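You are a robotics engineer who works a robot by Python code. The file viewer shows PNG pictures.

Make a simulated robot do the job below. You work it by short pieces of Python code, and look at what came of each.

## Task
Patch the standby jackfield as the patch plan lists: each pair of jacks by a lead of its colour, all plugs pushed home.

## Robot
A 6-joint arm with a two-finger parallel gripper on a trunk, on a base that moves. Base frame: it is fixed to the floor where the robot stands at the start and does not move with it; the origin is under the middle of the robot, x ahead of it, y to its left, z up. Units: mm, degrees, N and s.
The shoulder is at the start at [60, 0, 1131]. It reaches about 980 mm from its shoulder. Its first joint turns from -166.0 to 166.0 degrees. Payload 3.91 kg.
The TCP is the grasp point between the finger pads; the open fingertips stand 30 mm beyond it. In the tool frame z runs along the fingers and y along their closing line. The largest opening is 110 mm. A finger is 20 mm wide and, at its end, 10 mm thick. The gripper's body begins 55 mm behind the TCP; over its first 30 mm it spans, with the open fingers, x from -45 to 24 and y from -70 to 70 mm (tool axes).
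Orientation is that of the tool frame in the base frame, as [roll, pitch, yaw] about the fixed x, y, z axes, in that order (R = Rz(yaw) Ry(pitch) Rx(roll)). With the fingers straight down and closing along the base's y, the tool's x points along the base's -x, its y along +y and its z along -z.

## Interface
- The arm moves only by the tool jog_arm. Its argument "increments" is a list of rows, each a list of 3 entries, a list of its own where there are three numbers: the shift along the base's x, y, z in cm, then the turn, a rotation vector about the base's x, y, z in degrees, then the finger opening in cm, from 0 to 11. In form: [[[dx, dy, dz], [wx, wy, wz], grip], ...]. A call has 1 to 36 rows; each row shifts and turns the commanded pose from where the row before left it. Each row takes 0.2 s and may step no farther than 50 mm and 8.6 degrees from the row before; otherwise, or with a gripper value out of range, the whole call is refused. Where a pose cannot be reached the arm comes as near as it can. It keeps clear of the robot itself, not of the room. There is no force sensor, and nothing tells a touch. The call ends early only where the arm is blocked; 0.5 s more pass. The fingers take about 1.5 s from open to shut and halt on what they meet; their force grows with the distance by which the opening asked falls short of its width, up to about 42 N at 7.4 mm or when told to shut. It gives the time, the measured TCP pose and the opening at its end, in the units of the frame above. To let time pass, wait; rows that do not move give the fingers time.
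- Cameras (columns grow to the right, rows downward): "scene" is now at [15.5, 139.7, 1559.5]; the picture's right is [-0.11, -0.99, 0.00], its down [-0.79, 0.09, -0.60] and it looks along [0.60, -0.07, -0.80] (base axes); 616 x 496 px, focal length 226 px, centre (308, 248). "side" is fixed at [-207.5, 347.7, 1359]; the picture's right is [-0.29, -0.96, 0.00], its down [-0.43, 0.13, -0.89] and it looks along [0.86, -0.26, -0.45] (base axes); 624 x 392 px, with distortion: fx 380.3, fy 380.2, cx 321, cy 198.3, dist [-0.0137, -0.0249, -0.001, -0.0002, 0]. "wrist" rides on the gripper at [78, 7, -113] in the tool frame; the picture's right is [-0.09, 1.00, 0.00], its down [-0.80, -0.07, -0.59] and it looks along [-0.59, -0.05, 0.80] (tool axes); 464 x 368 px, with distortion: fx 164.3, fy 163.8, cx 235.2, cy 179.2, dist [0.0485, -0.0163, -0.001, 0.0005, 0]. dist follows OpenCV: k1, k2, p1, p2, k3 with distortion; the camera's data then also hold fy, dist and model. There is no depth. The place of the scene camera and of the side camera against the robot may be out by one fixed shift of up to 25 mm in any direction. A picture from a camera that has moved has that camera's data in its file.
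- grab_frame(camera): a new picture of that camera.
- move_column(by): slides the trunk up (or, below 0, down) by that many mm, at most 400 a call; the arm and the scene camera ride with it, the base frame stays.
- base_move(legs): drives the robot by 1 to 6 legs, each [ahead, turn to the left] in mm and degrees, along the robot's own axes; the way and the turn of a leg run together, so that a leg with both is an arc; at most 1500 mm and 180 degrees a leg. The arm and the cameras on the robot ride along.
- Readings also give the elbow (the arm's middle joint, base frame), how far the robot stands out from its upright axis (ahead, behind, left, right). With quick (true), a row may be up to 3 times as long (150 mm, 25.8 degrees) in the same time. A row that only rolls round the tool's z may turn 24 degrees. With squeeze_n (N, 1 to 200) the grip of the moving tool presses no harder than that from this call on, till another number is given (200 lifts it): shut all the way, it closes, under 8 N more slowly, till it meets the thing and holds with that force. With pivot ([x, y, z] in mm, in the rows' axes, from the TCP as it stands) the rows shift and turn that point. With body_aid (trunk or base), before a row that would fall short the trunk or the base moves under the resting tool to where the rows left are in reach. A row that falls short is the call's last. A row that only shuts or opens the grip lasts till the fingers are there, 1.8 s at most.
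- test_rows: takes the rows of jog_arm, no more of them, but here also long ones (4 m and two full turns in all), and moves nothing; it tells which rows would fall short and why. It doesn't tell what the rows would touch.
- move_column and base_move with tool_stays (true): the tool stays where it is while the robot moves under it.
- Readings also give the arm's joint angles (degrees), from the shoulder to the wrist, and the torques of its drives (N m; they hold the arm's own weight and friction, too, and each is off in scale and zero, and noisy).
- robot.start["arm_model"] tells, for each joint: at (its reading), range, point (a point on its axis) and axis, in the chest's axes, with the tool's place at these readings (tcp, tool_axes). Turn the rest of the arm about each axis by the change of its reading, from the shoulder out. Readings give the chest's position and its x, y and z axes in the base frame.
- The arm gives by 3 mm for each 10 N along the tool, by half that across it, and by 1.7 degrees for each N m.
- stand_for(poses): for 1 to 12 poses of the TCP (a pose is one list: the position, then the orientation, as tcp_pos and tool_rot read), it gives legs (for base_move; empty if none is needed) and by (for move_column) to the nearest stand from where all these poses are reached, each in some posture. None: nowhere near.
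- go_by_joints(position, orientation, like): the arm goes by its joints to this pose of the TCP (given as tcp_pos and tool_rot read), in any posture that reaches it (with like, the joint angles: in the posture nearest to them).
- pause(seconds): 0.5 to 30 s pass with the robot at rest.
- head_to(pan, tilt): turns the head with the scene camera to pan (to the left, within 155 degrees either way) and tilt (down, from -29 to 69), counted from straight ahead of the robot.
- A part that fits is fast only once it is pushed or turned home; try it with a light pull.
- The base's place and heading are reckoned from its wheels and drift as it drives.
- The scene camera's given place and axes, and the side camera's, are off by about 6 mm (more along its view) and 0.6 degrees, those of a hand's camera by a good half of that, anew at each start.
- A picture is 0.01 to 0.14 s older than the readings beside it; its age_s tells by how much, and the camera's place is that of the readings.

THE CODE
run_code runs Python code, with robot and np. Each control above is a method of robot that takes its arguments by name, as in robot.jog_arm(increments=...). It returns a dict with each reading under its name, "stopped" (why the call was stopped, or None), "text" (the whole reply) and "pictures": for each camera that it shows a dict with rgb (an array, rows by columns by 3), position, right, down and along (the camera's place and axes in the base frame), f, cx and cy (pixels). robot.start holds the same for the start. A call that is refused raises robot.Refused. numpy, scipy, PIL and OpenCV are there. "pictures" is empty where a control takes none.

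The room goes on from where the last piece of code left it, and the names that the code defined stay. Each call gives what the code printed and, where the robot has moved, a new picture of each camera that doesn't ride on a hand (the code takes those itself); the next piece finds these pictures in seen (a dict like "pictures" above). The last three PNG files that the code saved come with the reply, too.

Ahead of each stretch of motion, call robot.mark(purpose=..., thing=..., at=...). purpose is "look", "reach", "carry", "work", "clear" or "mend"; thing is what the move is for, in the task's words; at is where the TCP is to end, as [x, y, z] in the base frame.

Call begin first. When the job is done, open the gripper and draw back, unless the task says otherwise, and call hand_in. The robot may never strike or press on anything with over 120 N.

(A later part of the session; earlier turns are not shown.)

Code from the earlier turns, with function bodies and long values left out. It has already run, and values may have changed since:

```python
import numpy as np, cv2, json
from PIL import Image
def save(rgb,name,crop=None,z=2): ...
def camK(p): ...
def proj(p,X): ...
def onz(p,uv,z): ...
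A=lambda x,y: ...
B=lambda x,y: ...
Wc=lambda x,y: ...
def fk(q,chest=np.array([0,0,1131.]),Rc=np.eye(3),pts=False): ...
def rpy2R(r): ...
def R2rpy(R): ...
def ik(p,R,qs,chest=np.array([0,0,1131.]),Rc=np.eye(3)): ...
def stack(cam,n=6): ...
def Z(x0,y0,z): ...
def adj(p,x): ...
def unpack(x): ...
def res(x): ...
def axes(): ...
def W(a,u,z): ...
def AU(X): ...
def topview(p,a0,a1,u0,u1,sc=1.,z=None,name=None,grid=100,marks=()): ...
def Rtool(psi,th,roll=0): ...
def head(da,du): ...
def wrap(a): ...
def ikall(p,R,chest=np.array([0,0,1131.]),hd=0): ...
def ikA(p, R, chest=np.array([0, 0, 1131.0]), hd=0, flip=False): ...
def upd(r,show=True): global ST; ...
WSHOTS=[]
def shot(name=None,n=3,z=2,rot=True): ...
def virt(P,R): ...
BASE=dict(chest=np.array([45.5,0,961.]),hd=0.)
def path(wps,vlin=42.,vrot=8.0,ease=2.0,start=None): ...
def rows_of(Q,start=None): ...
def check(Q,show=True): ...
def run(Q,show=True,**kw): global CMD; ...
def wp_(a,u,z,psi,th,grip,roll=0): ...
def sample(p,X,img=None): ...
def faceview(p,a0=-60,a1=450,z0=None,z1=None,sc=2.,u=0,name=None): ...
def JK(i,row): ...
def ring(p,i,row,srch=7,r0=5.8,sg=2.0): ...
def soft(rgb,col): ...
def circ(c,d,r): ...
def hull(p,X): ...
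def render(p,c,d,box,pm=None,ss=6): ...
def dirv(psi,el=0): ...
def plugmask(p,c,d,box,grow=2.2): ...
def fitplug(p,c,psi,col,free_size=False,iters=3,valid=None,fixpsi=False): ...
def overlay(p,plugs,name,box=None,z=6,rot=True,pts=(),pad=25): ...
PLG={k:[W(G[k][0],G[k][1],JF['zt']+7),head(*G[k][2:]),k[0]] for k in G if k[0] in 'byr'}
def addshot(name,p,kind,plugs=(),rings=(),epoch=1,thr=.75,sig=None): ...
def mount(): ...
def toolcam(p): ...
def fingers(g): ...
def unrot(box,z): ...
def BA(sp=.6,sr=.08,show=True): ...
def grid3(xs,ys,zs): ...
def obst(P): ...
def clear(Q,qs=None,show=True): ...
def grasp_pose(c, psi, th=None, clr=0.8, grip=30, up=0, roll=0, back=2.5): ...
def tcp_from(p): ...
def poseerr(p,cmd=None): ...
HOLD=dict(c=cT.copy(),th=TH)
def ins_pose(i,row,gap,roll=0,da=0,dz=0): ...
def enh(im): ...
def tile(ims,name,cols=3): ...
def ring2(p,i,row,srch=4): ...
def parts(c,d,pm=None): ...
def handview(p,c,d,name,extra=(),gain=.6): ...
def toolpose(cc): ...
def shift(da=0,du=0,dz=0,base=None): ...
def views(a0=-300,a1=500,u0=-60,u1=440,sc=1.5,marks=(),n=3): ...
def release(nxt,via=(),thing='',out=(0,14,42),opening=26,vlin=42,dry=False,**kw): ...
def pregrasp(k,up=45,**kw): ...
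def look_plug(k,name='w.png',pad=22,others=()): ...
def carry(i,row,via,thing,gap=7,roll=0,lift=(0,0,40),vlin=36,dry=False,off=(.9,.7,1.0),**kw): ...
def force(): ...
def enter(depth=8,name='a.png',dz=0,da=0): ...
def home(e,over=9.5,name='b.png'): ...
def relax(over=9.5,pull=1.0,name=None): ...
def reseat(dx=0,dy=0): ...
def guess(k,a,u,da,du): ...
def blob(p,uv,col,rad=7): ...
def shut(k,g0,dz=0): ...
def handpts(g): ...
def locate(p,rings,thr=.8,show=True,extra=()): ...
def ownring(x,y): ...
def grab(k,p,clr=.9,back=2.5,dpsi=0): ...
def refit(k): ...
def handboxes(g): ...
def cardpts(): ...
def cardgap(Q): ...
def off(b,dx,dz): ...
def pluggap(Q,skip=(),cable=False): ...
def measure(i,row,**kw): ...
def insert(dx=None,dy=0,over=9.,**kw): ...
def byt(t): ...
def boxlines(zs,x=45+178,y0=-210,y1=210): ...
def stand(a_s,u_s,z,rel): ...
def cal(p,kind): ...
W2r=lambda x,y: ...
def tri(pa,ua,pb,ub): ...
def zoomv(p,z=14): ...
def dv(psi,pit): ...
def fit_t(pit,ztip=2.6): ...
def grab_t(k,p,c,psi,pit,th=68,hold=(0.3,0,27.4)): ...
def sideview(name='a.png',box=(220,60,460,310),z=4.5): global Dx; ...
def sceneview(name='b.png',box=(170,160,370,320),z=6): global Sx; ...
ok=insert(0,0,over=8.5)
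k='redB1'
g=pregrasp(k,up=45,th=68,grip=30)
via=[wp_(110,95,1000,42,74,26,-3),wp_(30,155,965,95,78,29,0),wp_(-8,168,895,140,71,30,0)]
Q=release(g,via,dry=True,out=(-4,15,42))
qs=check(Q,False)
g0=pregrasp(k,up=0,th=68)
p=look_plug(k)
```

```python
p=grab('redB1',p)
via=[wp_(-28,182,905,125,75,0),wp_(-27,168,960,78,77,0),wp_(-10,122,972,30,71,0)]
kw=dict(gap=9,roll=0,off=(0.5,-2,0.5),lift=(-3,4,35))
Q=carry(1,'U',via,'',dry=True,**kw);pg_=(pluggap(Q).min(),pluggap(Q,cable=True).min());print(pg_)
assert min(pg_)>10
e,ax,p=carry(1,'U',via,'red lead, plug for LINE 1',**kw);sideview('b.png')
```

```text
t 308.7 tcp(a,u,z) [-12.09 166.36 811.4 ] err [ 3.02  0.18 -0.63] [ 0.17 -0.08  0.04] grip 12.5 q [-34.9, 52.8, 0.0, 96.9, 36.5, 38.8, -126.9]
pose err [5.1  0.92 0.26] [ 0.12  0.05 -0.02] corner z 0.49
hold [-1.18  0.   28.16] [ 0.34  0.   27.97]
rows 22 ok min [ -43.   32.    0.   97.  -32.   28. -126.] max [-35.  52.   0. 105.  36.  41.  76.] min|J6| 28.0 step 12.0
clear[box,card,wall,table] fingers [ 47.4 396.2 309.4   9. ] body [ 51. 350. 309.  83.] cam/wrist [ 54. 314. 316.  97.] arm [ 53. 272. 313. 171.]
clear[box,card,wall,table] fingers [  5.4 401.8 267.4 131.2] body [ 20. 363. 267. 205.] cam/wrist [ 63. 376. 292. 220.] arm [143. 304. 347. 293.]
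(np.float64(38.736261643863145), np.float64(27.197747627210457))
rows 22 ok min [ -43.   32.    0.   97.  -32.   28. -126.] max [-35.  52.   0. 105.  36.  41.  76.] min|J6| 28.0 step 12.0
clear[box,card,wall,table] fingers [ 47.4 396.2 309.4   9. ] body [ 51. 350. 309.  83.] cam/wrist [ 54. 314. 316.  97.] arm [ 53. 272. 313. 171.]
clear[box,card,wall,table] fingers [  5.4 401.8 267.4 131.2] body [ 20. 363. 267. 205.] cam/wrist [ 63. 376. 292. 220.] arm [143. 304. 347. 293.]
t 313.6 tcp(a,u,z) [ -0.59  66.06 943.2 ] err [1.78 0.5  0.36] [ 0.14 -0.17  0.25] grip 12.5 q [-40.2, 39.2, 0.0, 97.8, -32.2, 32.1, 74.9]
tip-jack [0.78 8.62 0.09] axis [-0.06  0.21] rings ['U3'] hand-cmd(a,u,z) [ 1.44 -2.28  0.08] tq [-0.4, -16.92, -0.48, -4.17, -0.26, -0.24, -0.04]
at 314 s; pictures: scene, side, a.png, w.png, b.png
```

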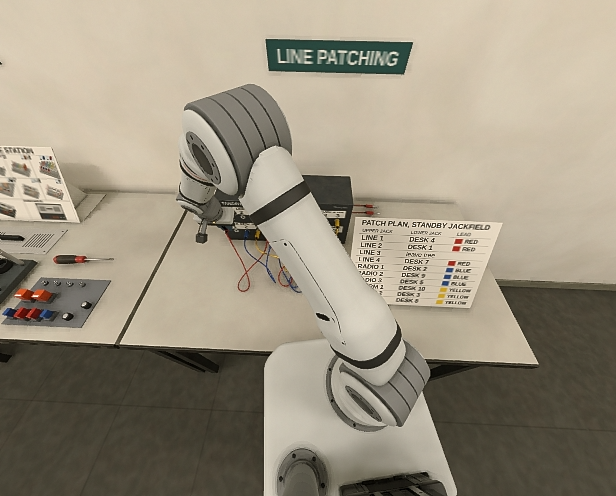

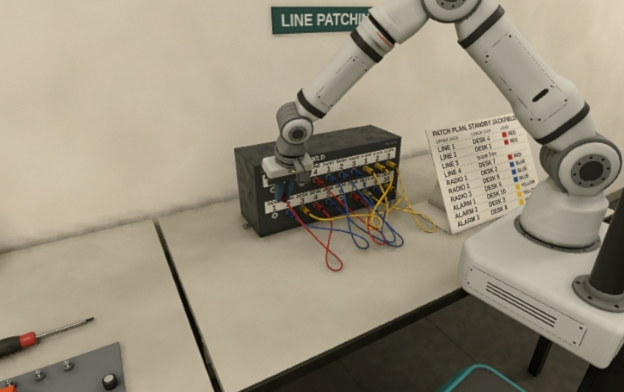

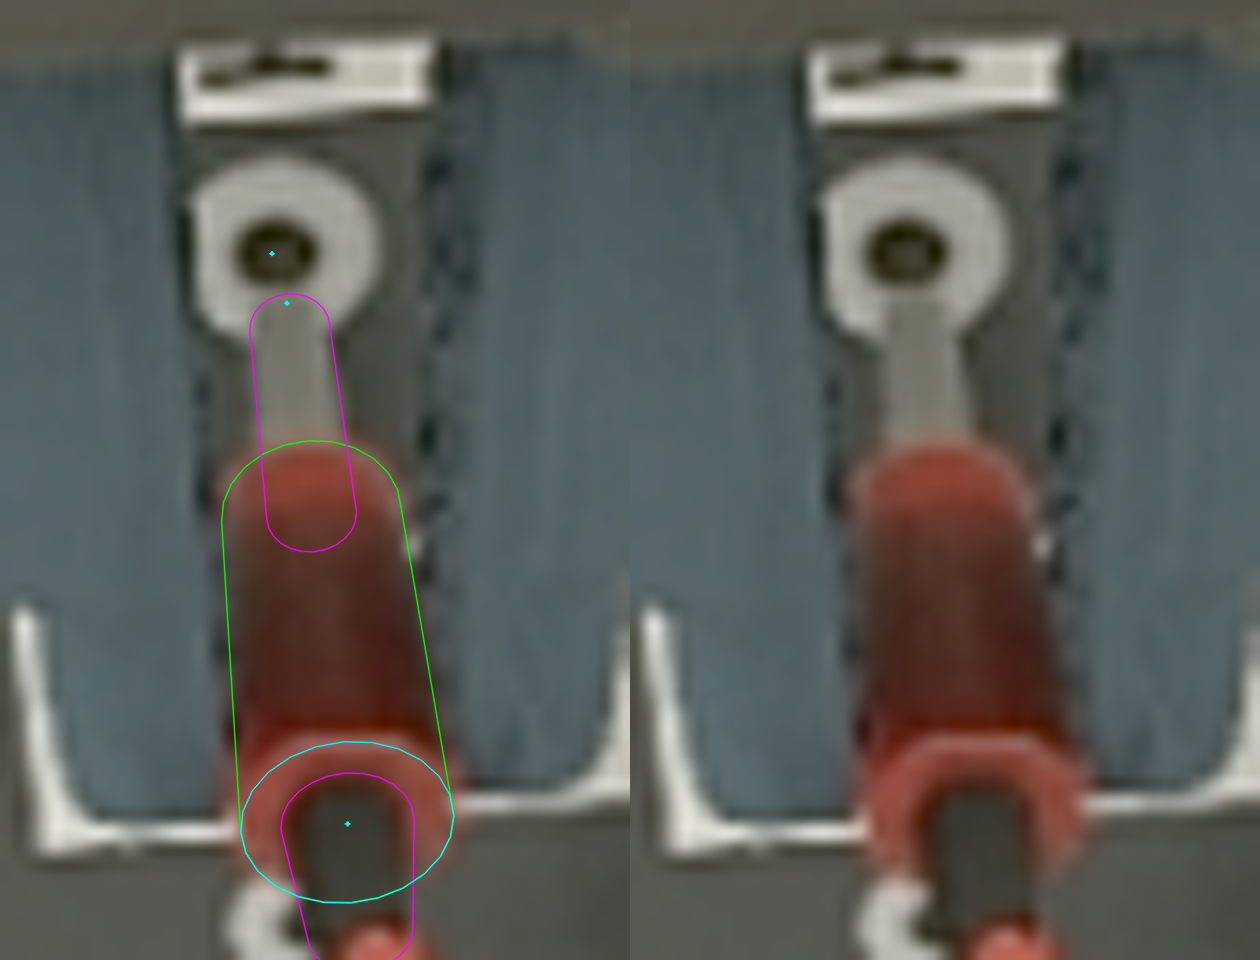

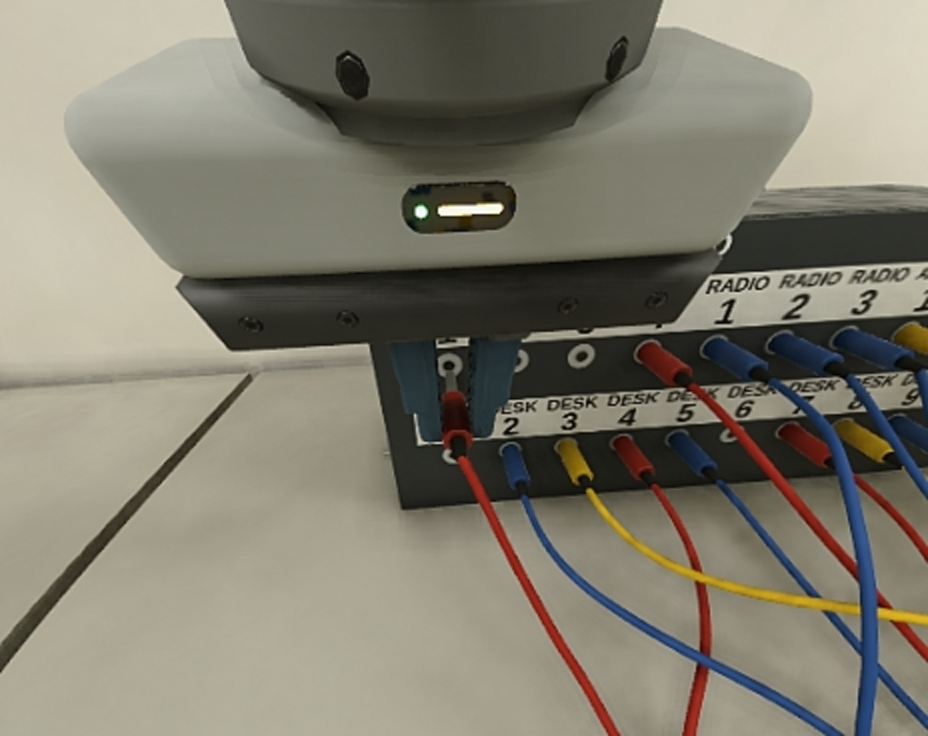

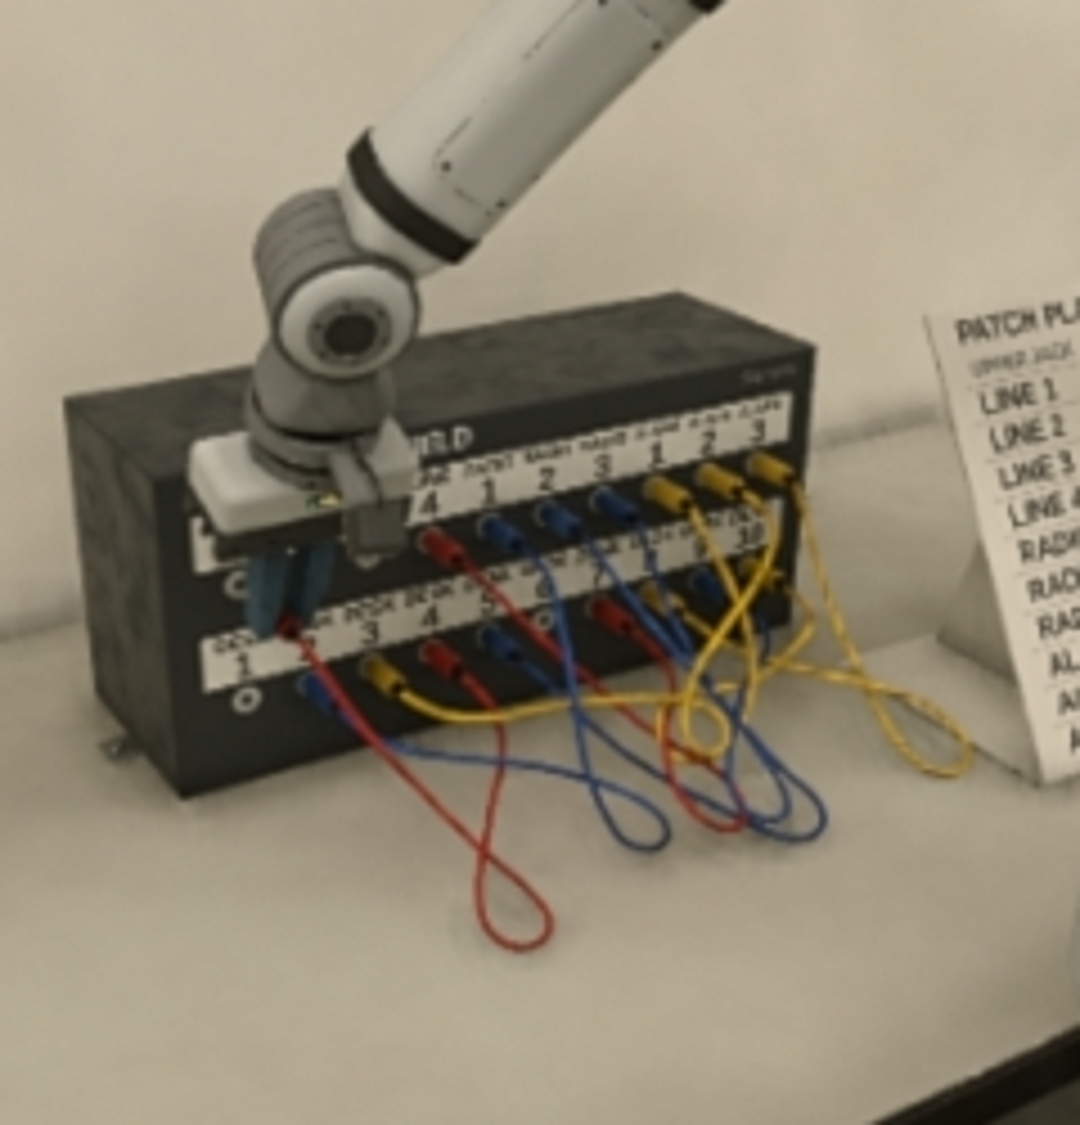

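```python
ownring(278,252)
ok=insert(-2,7,over=8.5)
if ok: e,ax,p=measure(1,'U',name='a.png',show=False)
Sx=cal(stack('scene',4)[0],'s');topview(Sx,400,760,-290,-60,3.5,name='b.png')
for k in('redC1','redC2'):
  print(k,AU(PLG[k][0]),PLG[k][1])
  for th in(72,76,80,84):
    g=pregrasp(k,up=0,th=th);qq=ikA(g[:3],Rtool(*g[3:6]),BASE['chest'],BASE['hd'],0);print(th,None if qq is None else qq.round())
    if qq is not None: clear([g],qs=[qq])
```

```text
correct -0.08923170611210872 -0.29060565092231627 gap 8.383792343052566
tip-jack [ 0.56 -8.48  0.43] axis [-0.2   0.05] rings ['U3', 'L1'] hand-cmd(a,u,z) [ 1.61 -1.84  1.17] tq [0.93, -16.92, -0.5, -3.53, -0.38, -0.01, 0.07]
tip-jack [  0.1  -30.51   0.43] axis [-0.15 -0.66] rings ['U3', 'L1'] hand-cmd(a,u,z) [1.09 6.33 1.9 ] tq [14.74, -18.43, -0.58, -8.82, -2.84, -0.77, -0.03]
lag 8.5
tip-jack [  0.04 -30.33   0.64] axis [-0.25  0.01] rings ['U3', 'L1'] hand-cmd(a,u,z) [ 1.16 -3.68  1.42] tq [0.33, -17.37, -0.38, -3.48, -0.18, 0.22, 0.04]
moved on pull [-0.06  0.18  0.2 ]
redC1 [ 555.55 -183.56  786.64] -79.07491468712932
72 [ 14.  68.   0.  60. -23.  54. 101.]
clear[box,card,wall,table] fingers [ 74.8 298.6  38.    0.8] body [ 48. 258.  18.  77.] cam/wrist [  5. 242.  30.  98.] arm [ -9.  77.  16. 168.]
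76 [ 15.  68.   0.  60. -18.  53.  97.]
clear[box,card,wall,table] fingers [ 79.  298.4  38.1   0.8] body [ 56. 257.  18.  80.] cam/wrist [  8. 241.  30. 106.] arm [  5.  79.  16. 171.]
80 [ 16.  68.   0.  59. -13.  53.  93.]
clear[box,card,wall,table] fingers [ 84.4 298.4  38.3   0.8] body [ 64. 257.  19.  82.] cam/wrist [  8. 240.  31. 113.] arm [ 19.  79.  17. 174.]
84 [17. 68.  0. 59. -7. 53. 88.]
clear[box,card,wall,table] fingers [ 89.9 298.6  38.6   0.8] body [ 73. 257.  19.  84.] cam/wrist [ 10. 240.  31. 120.] arm [ 35.  79.  17. 176.]
redC2 [ 557.25 -227.77  786.64] -85.69452182343097
72 [ 13.  80.   0.  35. -19.  68. 102.]
clear[box,card,wall,table] fingers [ 79.3 339.2 -10.3   0.8] body [ 47. 300. -33.  77.] cam/wrist [ 44. 295. -23.  98.] arm [ 10.   9. -37. 168.]
76 [ 15.  79.   0.  36. -15.  67.  99.]
clear[box,card,wall,table] fingers [ 82.9 338.5  -9.7   0.8] body [ 54. 299. -32.  80.] cam/wrist [ 51. 292. -21. 106.] arm [ 21.  15. -35. 171.]
80 [ 16.  78.   0.  36. -11.  66.  97.]
clear[box,card,wall,table] fingers [ 87.5 337.9  -8.9   0.8] body [ 62. 297. -31.  82.] cam/wrist [ 59. 289. -18. 113.] arm [ 34.  19. -32. 174.]
84 [17. 78.  0. 37. -7. 65. 94.]
clear[box,card,wall,table] fingers [ 92.4 337.5  -8.    0.8] body [ 70. 297. -29.  84.] cam/wrist [ 65. 287. -16. 120.] arm [ 46.  21. -30. 176.]
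at 317 s; pictures: scene, side, w.png, a.png, b.png
```

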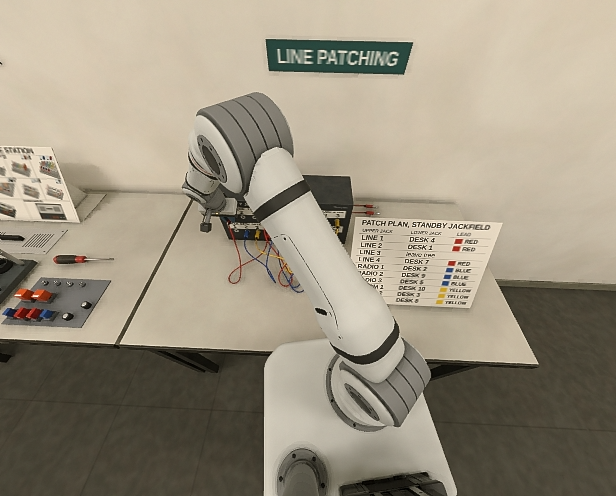

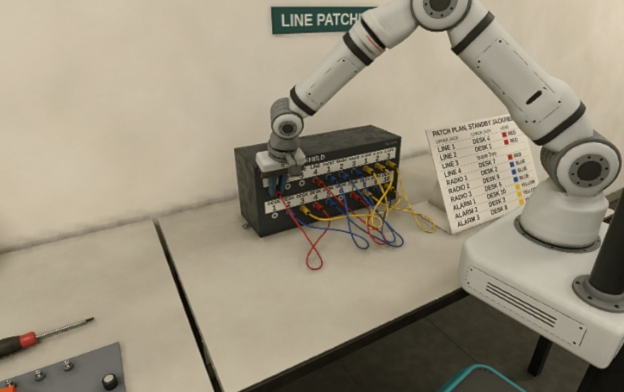

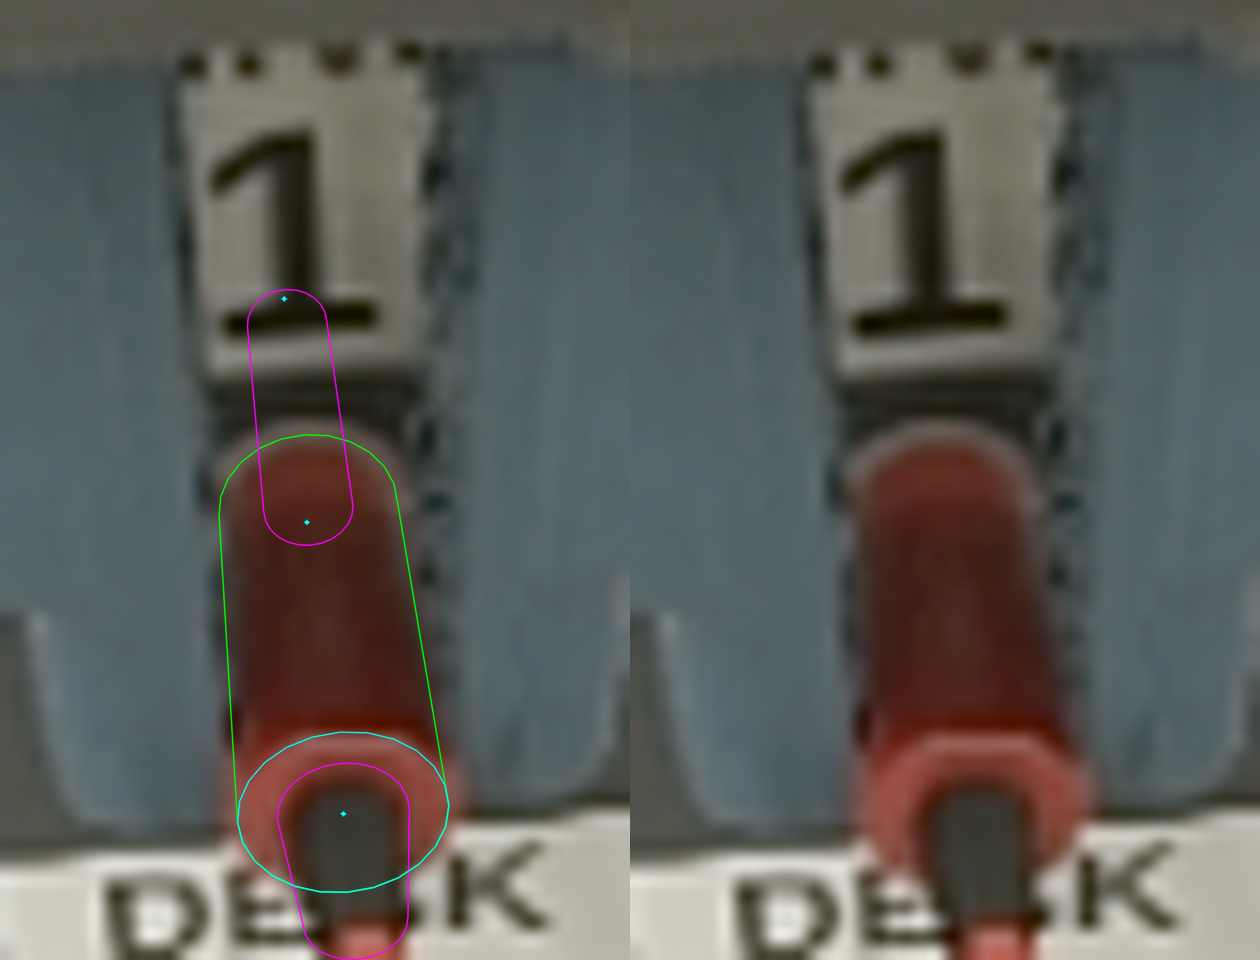

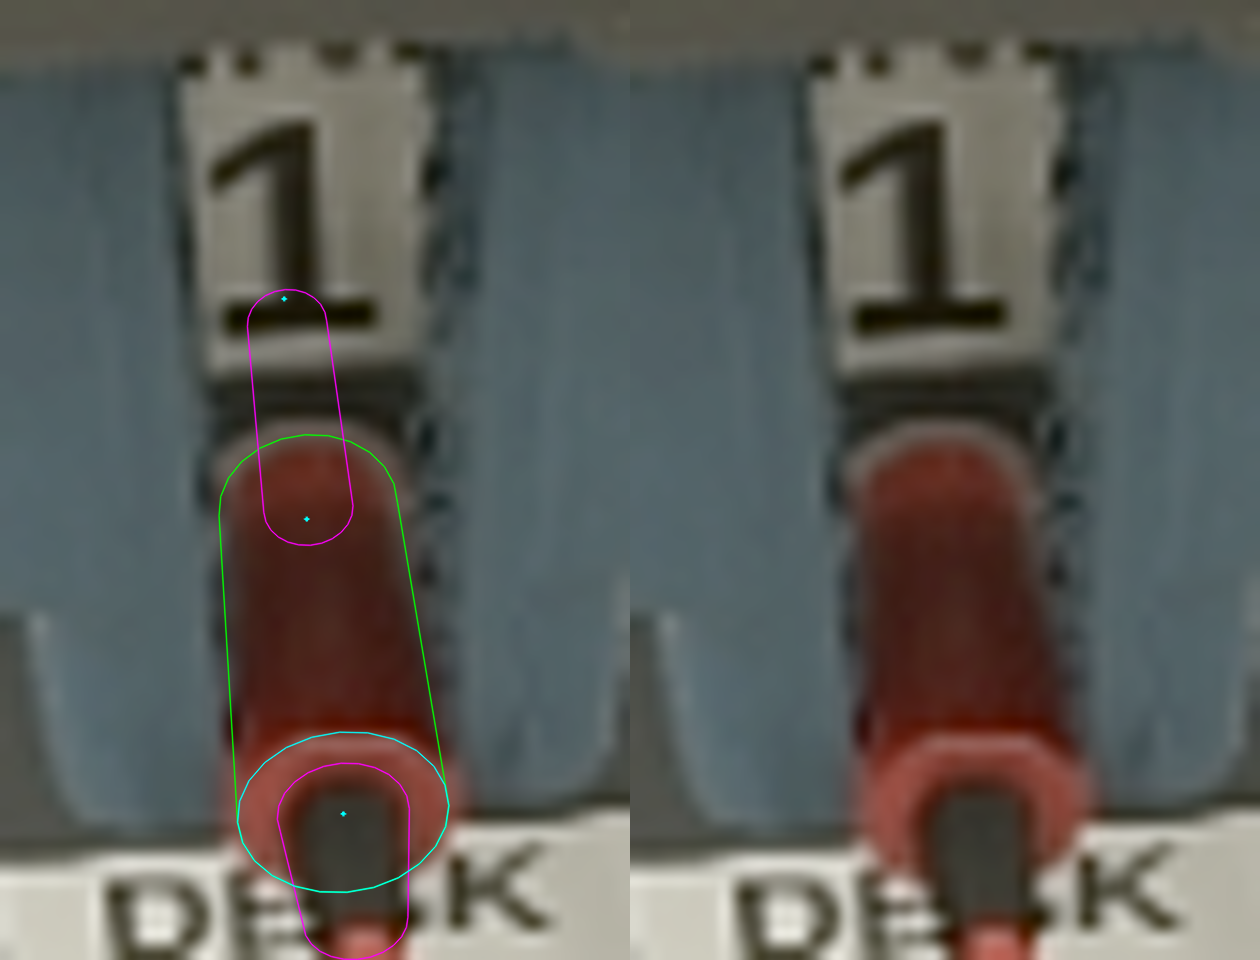

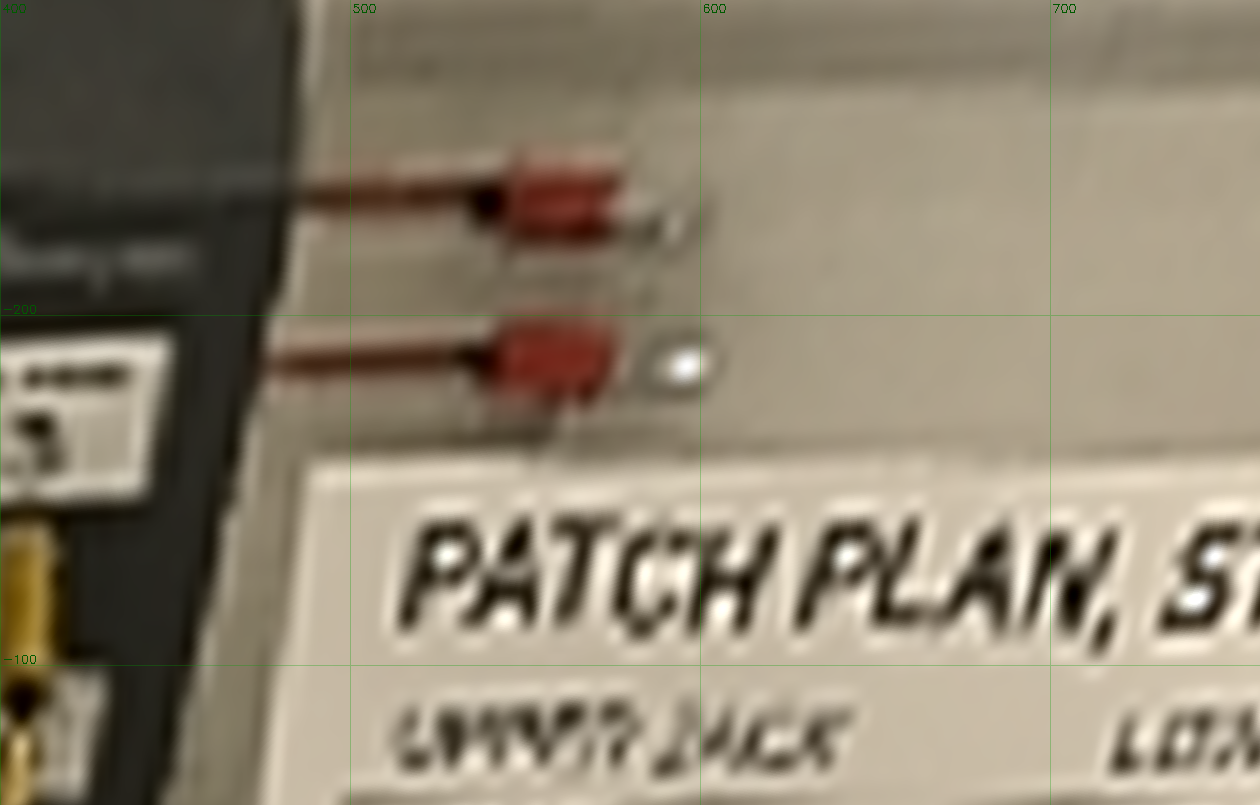

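```python
BP=np.array([W(a,u,z) for z in np.arange(782,991,4) for a,u in [(x,-163) for x in np.arange(380,437,3)]+[(436,y) for y in np.arange(-163,1,4)]]+[W(a,u,990.5) for a in np.arange(300,437,4) for u in np.arange(-163,1,4)])
def boxgap(Q):
    o=[]
    for q in np.atleast_2d(Q):
        L=(BP-q[:3])@Rtool(*q[3:6]);g=max(q[6],12)
        o.append([np.linalg.norm(np.maximum(np.maximum(np.array(lo)-L,L-np.array(hi)),0),axis=1).min() for lo,hi in handboxes(g)[:5]])
    return np.array(o)
k='redC1'
for th in(76,80):
  for dps in(0,-5,-10):
    g=grasp_pose(PLG[k][0],PLG[k][1]+dps,th=th);qq=ikA(g[:3],Rtool(*g[3:6]),BASE['chest'],BASE['hd'],0)
    print(th,dps,boxgap([g]).round(),'cam',AU(g[:3]+Rtool(*g[3:6])@[78,7,-113]).round());clear([g],qs=[qq])
H0=dict(HOLD)
for th in(76,80):
    HOLD['th']=th;HOLD['c']=Rtool(0,th).T@(np.array([0,0,786.64])-grasp_pose(np.array([0,0,786.64]),0,th=th)[:3]);print(th,HOLD['c'])
    q=ins_pose(2,'U',-31,0);qo=q.copy();qo[6]=26;clear([q]);print(pluggap([q,qo]))
HOLD.clear();HOLD.update(H0)
# check of the box's rear corner in the pictures
def drawbox(p,name,box,z):
    E=[np.array([W(435,u,990) for u in(0,-162)]),np.array([W(a,-162,990) for a in(435,-48)]),np.array([W(435,-162,z_) for z_ in(990,780)])]
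    overlay(p,[],name,box=box,z=z,rot=False,pts=E)
Dx=cal(stack('side',3)[0],'d');drawbox(Dx,'a.png',(340,100,440,200),9)
for s in WSHOTS[82:87]: print(s.get('t'),AU(s['tcp']))
```

```text
76 0 [[ 60. 112. 105.  34.  13.]] cam [ 444. -195.  903.]
clear[box,card,wall,table] fingers [ 79.  298.4  38.1   0.8] body [ 56. 257.  18.  80.] cam/wrist [  8. 241.  30. 106.] arm [  5.  79.  16. 171.]
76 -5 [[ 55. 109. 102.  31.  23.]] cam [ 445. -204.  903.]
clear[box,card,wall,table] fingers [ 75.9 299.4  35.4   0.8] body [ 51. 258.  14.  80.] cam/wrist [ 18. 246.  25. 106.] arm [  7.  75.  11. 171.]
76 -10 [[ 51. 106. 100.  29.  33.]] cam [ 447. -214.  903.]
clear[box,card,wall,table] fingers [ 73.1 300.6  32.9   0.8] body [ 47. 260.  10.  80.] cam/wrist [ 24. 251.  20. 106.] arm [ 10.  71.   6. 171.]
80 0 [[ 68. 120. 115.  45.  13.]] cam [ 452. -194.  910.]
clear[box,card,wall,table] fingers [ 84.4 298.4  38.3   0.8] body [ 64. 257.  19.  82.] cam/wrist [  8. 240.  31. 113.] arm [ 19.  79.  17. 174.]
80 -5 [[ 64. 117. 112.  42.  23.]] cam [ 453. -203.  910.]
clear[box,card,wall,table] fingers [ 81.2 298.9  36.    0.8] body [ 59. 258.  15.  82.] cam/wrist [ 18. 244.  27. 113.] arm [ 21.  76.  13. 174.]
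80 -10 [[ 59. 114. 110.  39.  33.]] cam [ 456. -212.  910.]
clear[box,card,wall,table] fingers [ 78.3 299.8  34.    0.8] body [ 55. 258.  11.  82.] cam/wrist [ 28. 248.  22. 113.] arm [ 23.  73.   9. 174.]
76 [-2.61  0.   27.37]
rows 1 ok min [-32.  41.   0.  93. -15.  37.  53.] max [-32.  41.   0.  93. -15.  37.  53.] min|J6| 37.0 step 0
clear[box,card,wall,table] fingers [  7.2 360.6 269.2 131.3] body [ 16. 321. 256. 210.] cam/wrist [ 54. 336. 273. 236.] arm [108. 291. 276. 302.]
[16.01 10.36]
80 [-2.83  0.   26.57]
rows 1 ok min [-31.  42.   0.  90. -10.  41.  47.] max [-31.  42.   0.  90. -10.  41.  47.] min|J6| 41.0 step 0
clear[box,card,wall,table] fingers [  7.3 361.4 269.3 131.3] body [ 13. 322. 248. 213.] cam/wrist [ 50. 337. 262. 244.] arm [104. 287. 260. 305.]
[16.13 10.52]
182.0 [ 463.3     3.14 1172.5 ]
182.0 [ 463.3     3.14 1172.5 ]
184.8 [ 577.41  -72.59 1009.1 ]
184.8 [ 577.41  -72.59 1009.1 ]
186.6 [598.56 -82.77 856.2 ]
at 317 s; pictures: a.png
```

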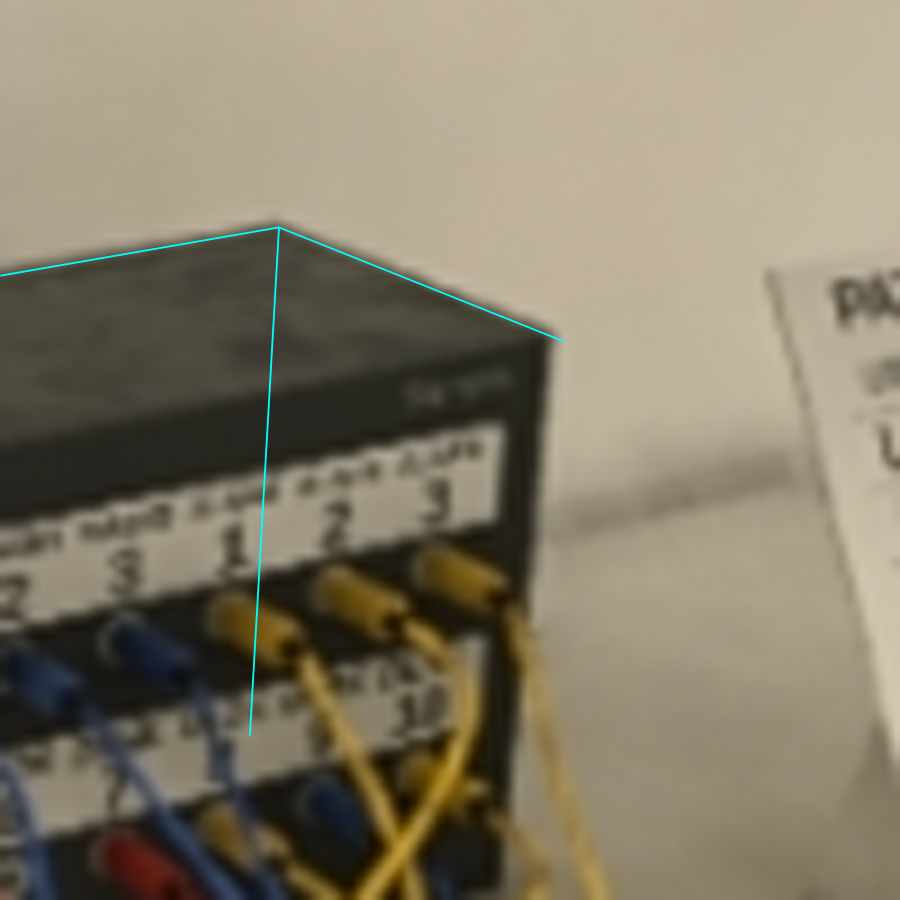

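```python
k='redC1';g=grasp_pose(PLG[k][0],PLG[k][1]-4,th=80,up=45,grip=30)
via=[wp_(25,35,1050,8,70,26),wp_(200,-45,1090,-22,75,28),wp_(450,-130,1085,-62,80,30),wp_(570,-172,1000,-81,80,30),wp_(562,-181,910,-83,80,30)]
Q=release(g,via,dry=True,out=(0,15,44));print(cardgap(Q).min(),pluggap(Q).min(),pluggap(Q,cable=True).min())
qs=check(Q,False);print(qs[::3].round())
print([clear([q],qs=[j],show=False)[:,[0,2]].min(0).round().tolist() for q,j in zip(Q,qs)]);print(boxgap(Q[-8:]).min(1).round())
print(robot.test_rows(increments=rows_of(Q[:36]))['text'])
```

```text
rows 24 ok min [-39.  29.   0.  60. -29.  35.  64.] max [ 18.  64.   0.  93. -11.  68.  96.] min|J6| 35.0 step 5.0
clear[box,card,wall,table] fingers [ 15.6 178.9  36.5  45.8] body [ 32. 175.  15. 127.] cam/wrist [ 16. 225.  28. 158.] arm [ 43. 106.  14. 219.]
180.05572401702466 5.219933724920979 17.399041336435644
[[-38.  41.   0.  93. -29.  35.  69.]
 [-36.  32.   0.  91. -21.  47.  64.]
 [-25.  29.   0.  89. -17.  54.  67.]
 [-13.  30.   0.  87. -15.  58.  71.]
 [ -1.  33.   0.  81. -12.  62.  76.]
 [ 10.  39.   0.  71. -11.  68.  81.]
 [ 18.  50.   0.  61. -11.  68.  88.]
 [ 17.  61.   0.  60. -12.  59.  94.]]
[[16.0, 277.0], [25.0, 287.0], [23.0, 283.0], [38.0, 269.0], [47.0, 248.0], [55.0, 228.0], [62.0, 207.0], [66.0, 188.0], [67.0, 170.0], [67.0, 154.0], [67.0, 136.0], [66.0, 120.0], [66.0, 105.0], [65.0, 91.0], [63.0, 78.0], [63.0, 65.0], [76.0, 54.0], [99.0, 43.0], [108.0, 31.0], [73.0, 23.0], [40.0, 19.0], [17.0, 16.0], [16.0, 15.0], [16.0, 14.0]]
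[131. 126. 109.  72.  36.  20.  21.  21.]
every row is in reach
at 317 s; pictures: scene, side
```

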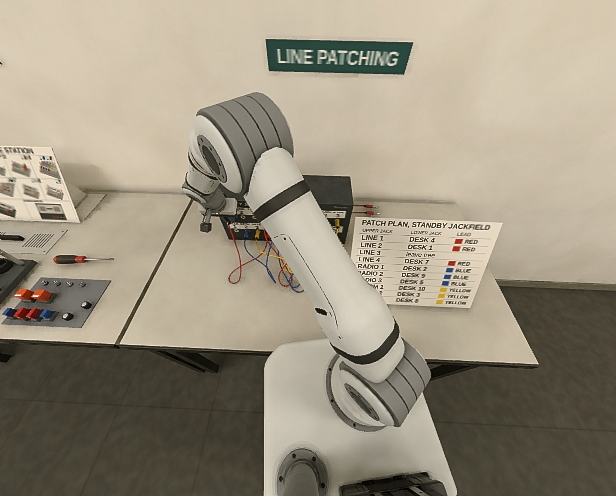

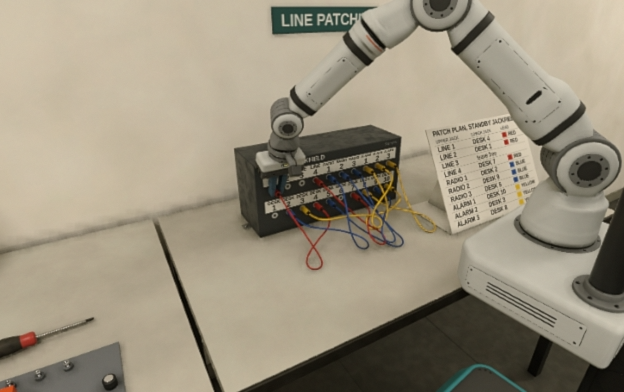

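```python
via=[wp_(25,38,1050,8,70,26),wp_(200,-45,1088,-22,75,28),wp_(455,-128,1080,-62,80,30),wp_(578,-168,1000,-81,80,30),wp_(570,-179,912,-83,80,30)]
r=release(g,via,thing='red lead, plug for LINE 2',out=(0,15,44),vlin=40,ease=3)
p=look_plug(k,others=('redC2',));save(p['rgb'][::-1,::-1],'b.png');sceneview('a.png',box=(300,130,440,260),z=7)
```

```text
rows 26 ok min [-39.  29.   0.  60. -29.  34.  64.] max [ 19.  64.   0.  93. -11.  68.  96.] min|J6| 34.0 step 5.0
clear[box,card,wall,table] fingers [ 14.  176.7  36.5  45.8] body [ 28. 171.  15. 127.] cam/wrist [ 16. 222.  28. 158.] arm [ 43. 106.  14. 219.]
t 323.4 tcp(a,u,z) [ 547.88 -188.49  857.  ] err [ 3.96  1.25 -0.32] [0.3  0.04 0.07] grip 29.4 q [16.2, 64.3, 0.0, 58.8, -11.6, 57.2, 95.4]
redC1 at [ 555.39 -183.57  786.64] moved [-0.16 -0.01] psi -79.4 was -79.1 rms 0.15
redC2 at [ 557.75 -227.55  786.64] moved [0.5  0.22] psi -83.6 was -85.7 rms 0.13
pose err [2.53 0.39 0.89] [ 0.31 -0.04 -0.12]
at 323 s; pictures: scene, side, w.png, b.png, a.png
```

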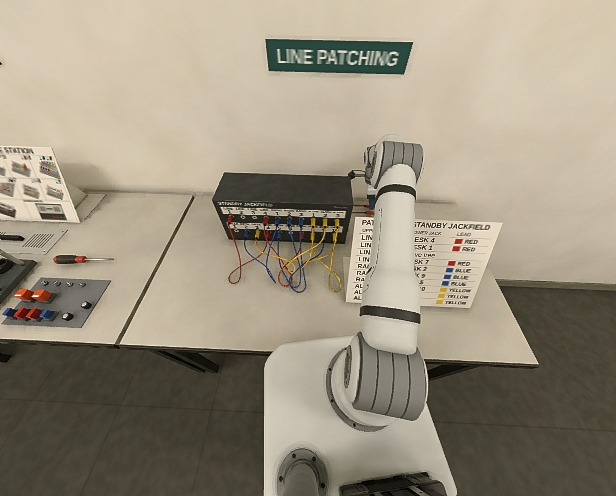

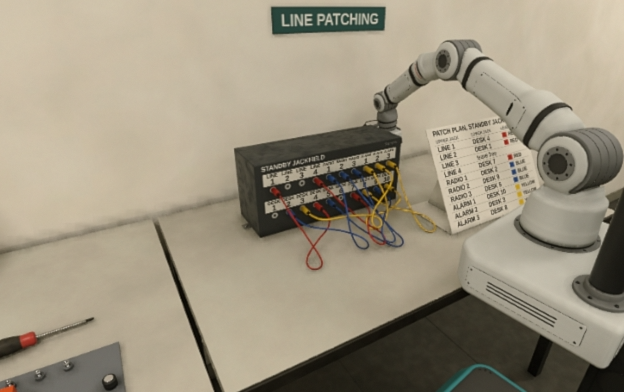

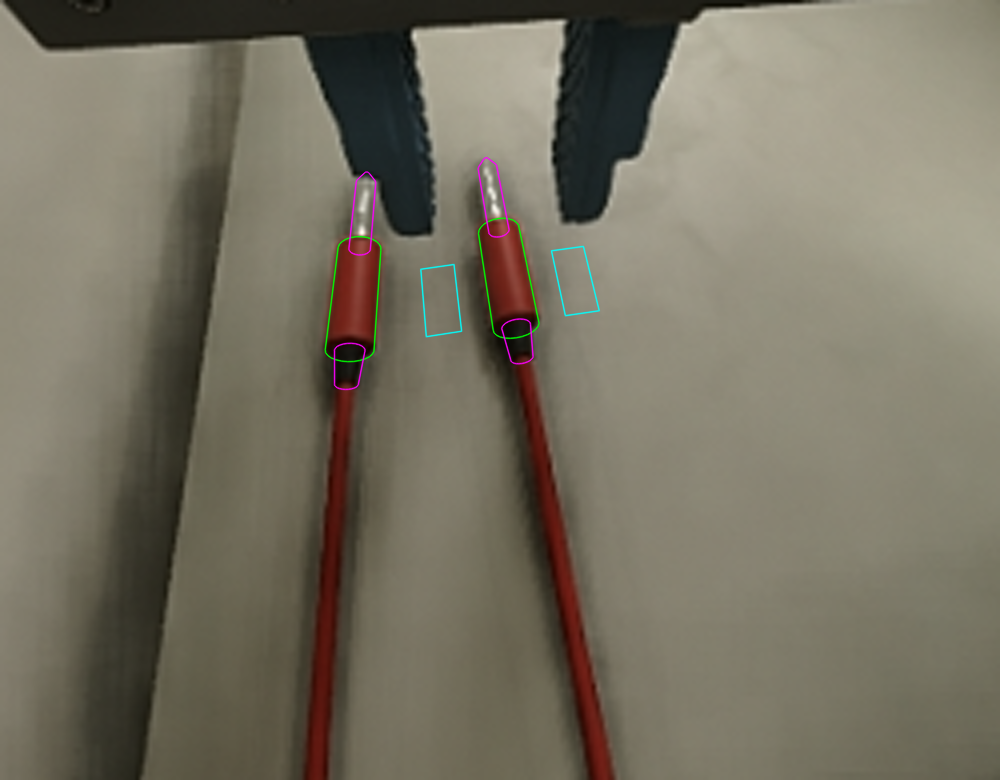

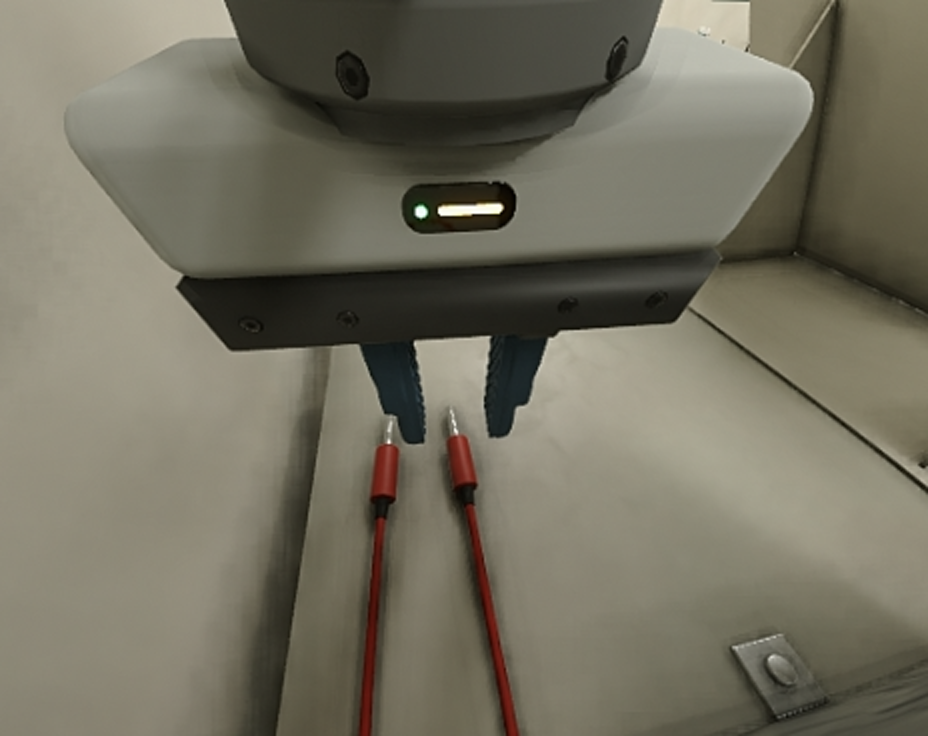

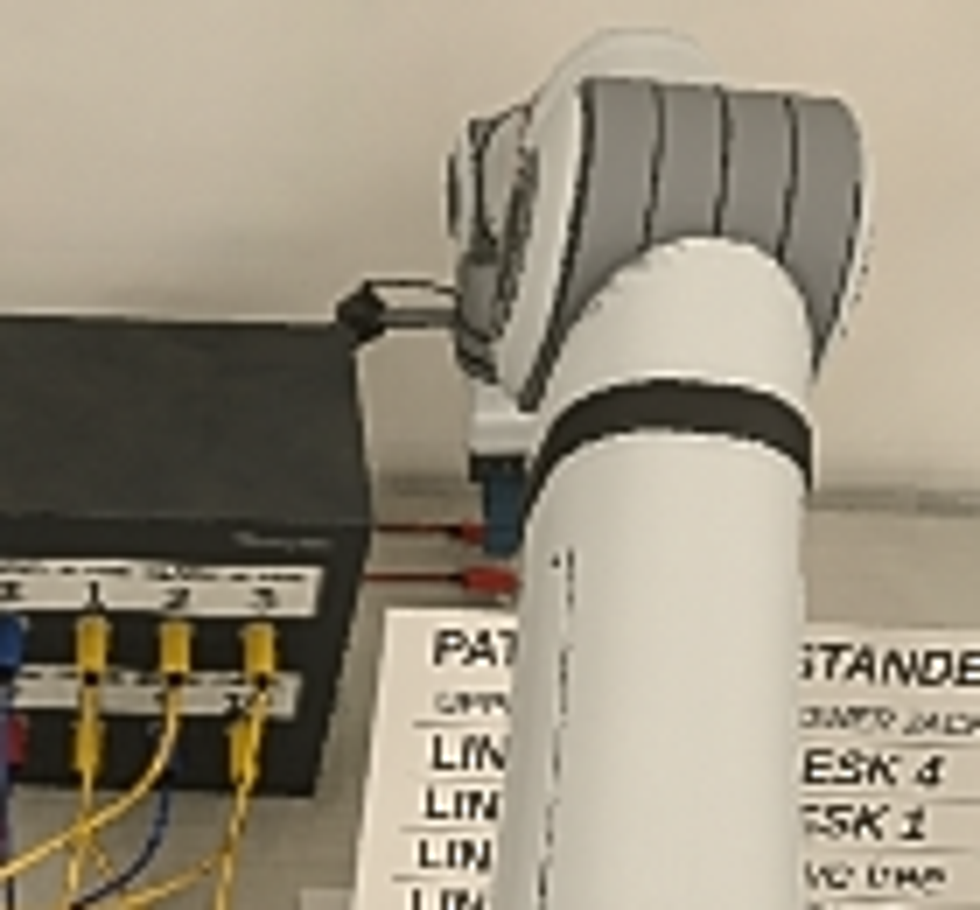

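```python
p=grab('redC1',p,dpsi=-4)
t_=np.radians(HOLD['th']);handview(p,HOLD['c'],np.array([-np.sin(t_),0,np.cos(t_)]),'w.png')
w=[shift(6,2,32),wp_(590,-174,950,-82,78,0),wp_(615,-148,1100,-70,67,0),wp_(615,-115,1300,-46,50,0),wp_(595,-82,1500,-18,35,0),wp_(550,-70,1588,-5,30,0)]
Q=path(w,vlin=35,ease=2.5);o=clear(Q);print(cardgap(Q).min(),boxgap(Q[:8]).min(1).round())
assert o is not None and o[1:].min()>10
t=robot.test_rows(increments=rows_of(Q[:36]))['text'];print(t)
assert 'every row' in t
robot.mark(purpose='carry',thing='red lead, plug for LINE 2',at=ins_pose(2,'U',-31,0)[:3].round().tolist())
run(Q)
Sx=cal(stack('scene',1)[0],'s');Dx=cal(stack('side',1)[0],'d')
im=Dx['rgb'][0:220,300:520];Image.fromarray(im).resize((220*4,220*4),Image.BICUBIC).save('a.png')
```

```text
t 325.3 tcp(a,u,z) [ 545.89 -185.67  813.  ] err [3.28 2.76 1.37] [ 0.3   0.03 -0.2 ] grip 12.0 q [16.1, 68.2, 0.0, 58.4, -12.1, 54.0, 96.7]
pose err [3.57 2.74 1.91] [ 0.17 -0.08 -0.24] corner z 2.04
hold [-4.89  0.   28.15] [-2.81  0.   26.67]
rows 26 ok min [ 16.  10.   0.  50. -34.  54.   9.] max [20. 67.  0. 71. -9. 68. 97.] min|J6| 54.0 step 7.0
clear[box,card,wall,table] fingers [ 84.  233.2  54.2   6.9] body [ 61. 204.  18.  88.] cam/wrist [ 13. 232.  31. 119.] arm [ 22.  83.  17. 180.]
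210.12244559437806 [ 19.  18.  17.  24.  41.  68.  95. 121.]
every row is in reach
t 330.9 tcp(a,u,z) [ 549.12  -71.47 1589.1 ] err [1.23 1.19 1.1 ] [ 0.07  0.19 -0.01] grip 12.0 q [18.4, 11.6, 0.0, 48.4, -8.5, 60.8, 8.6]
at 331 s; pictures: scene, side, w.png, a.png
```

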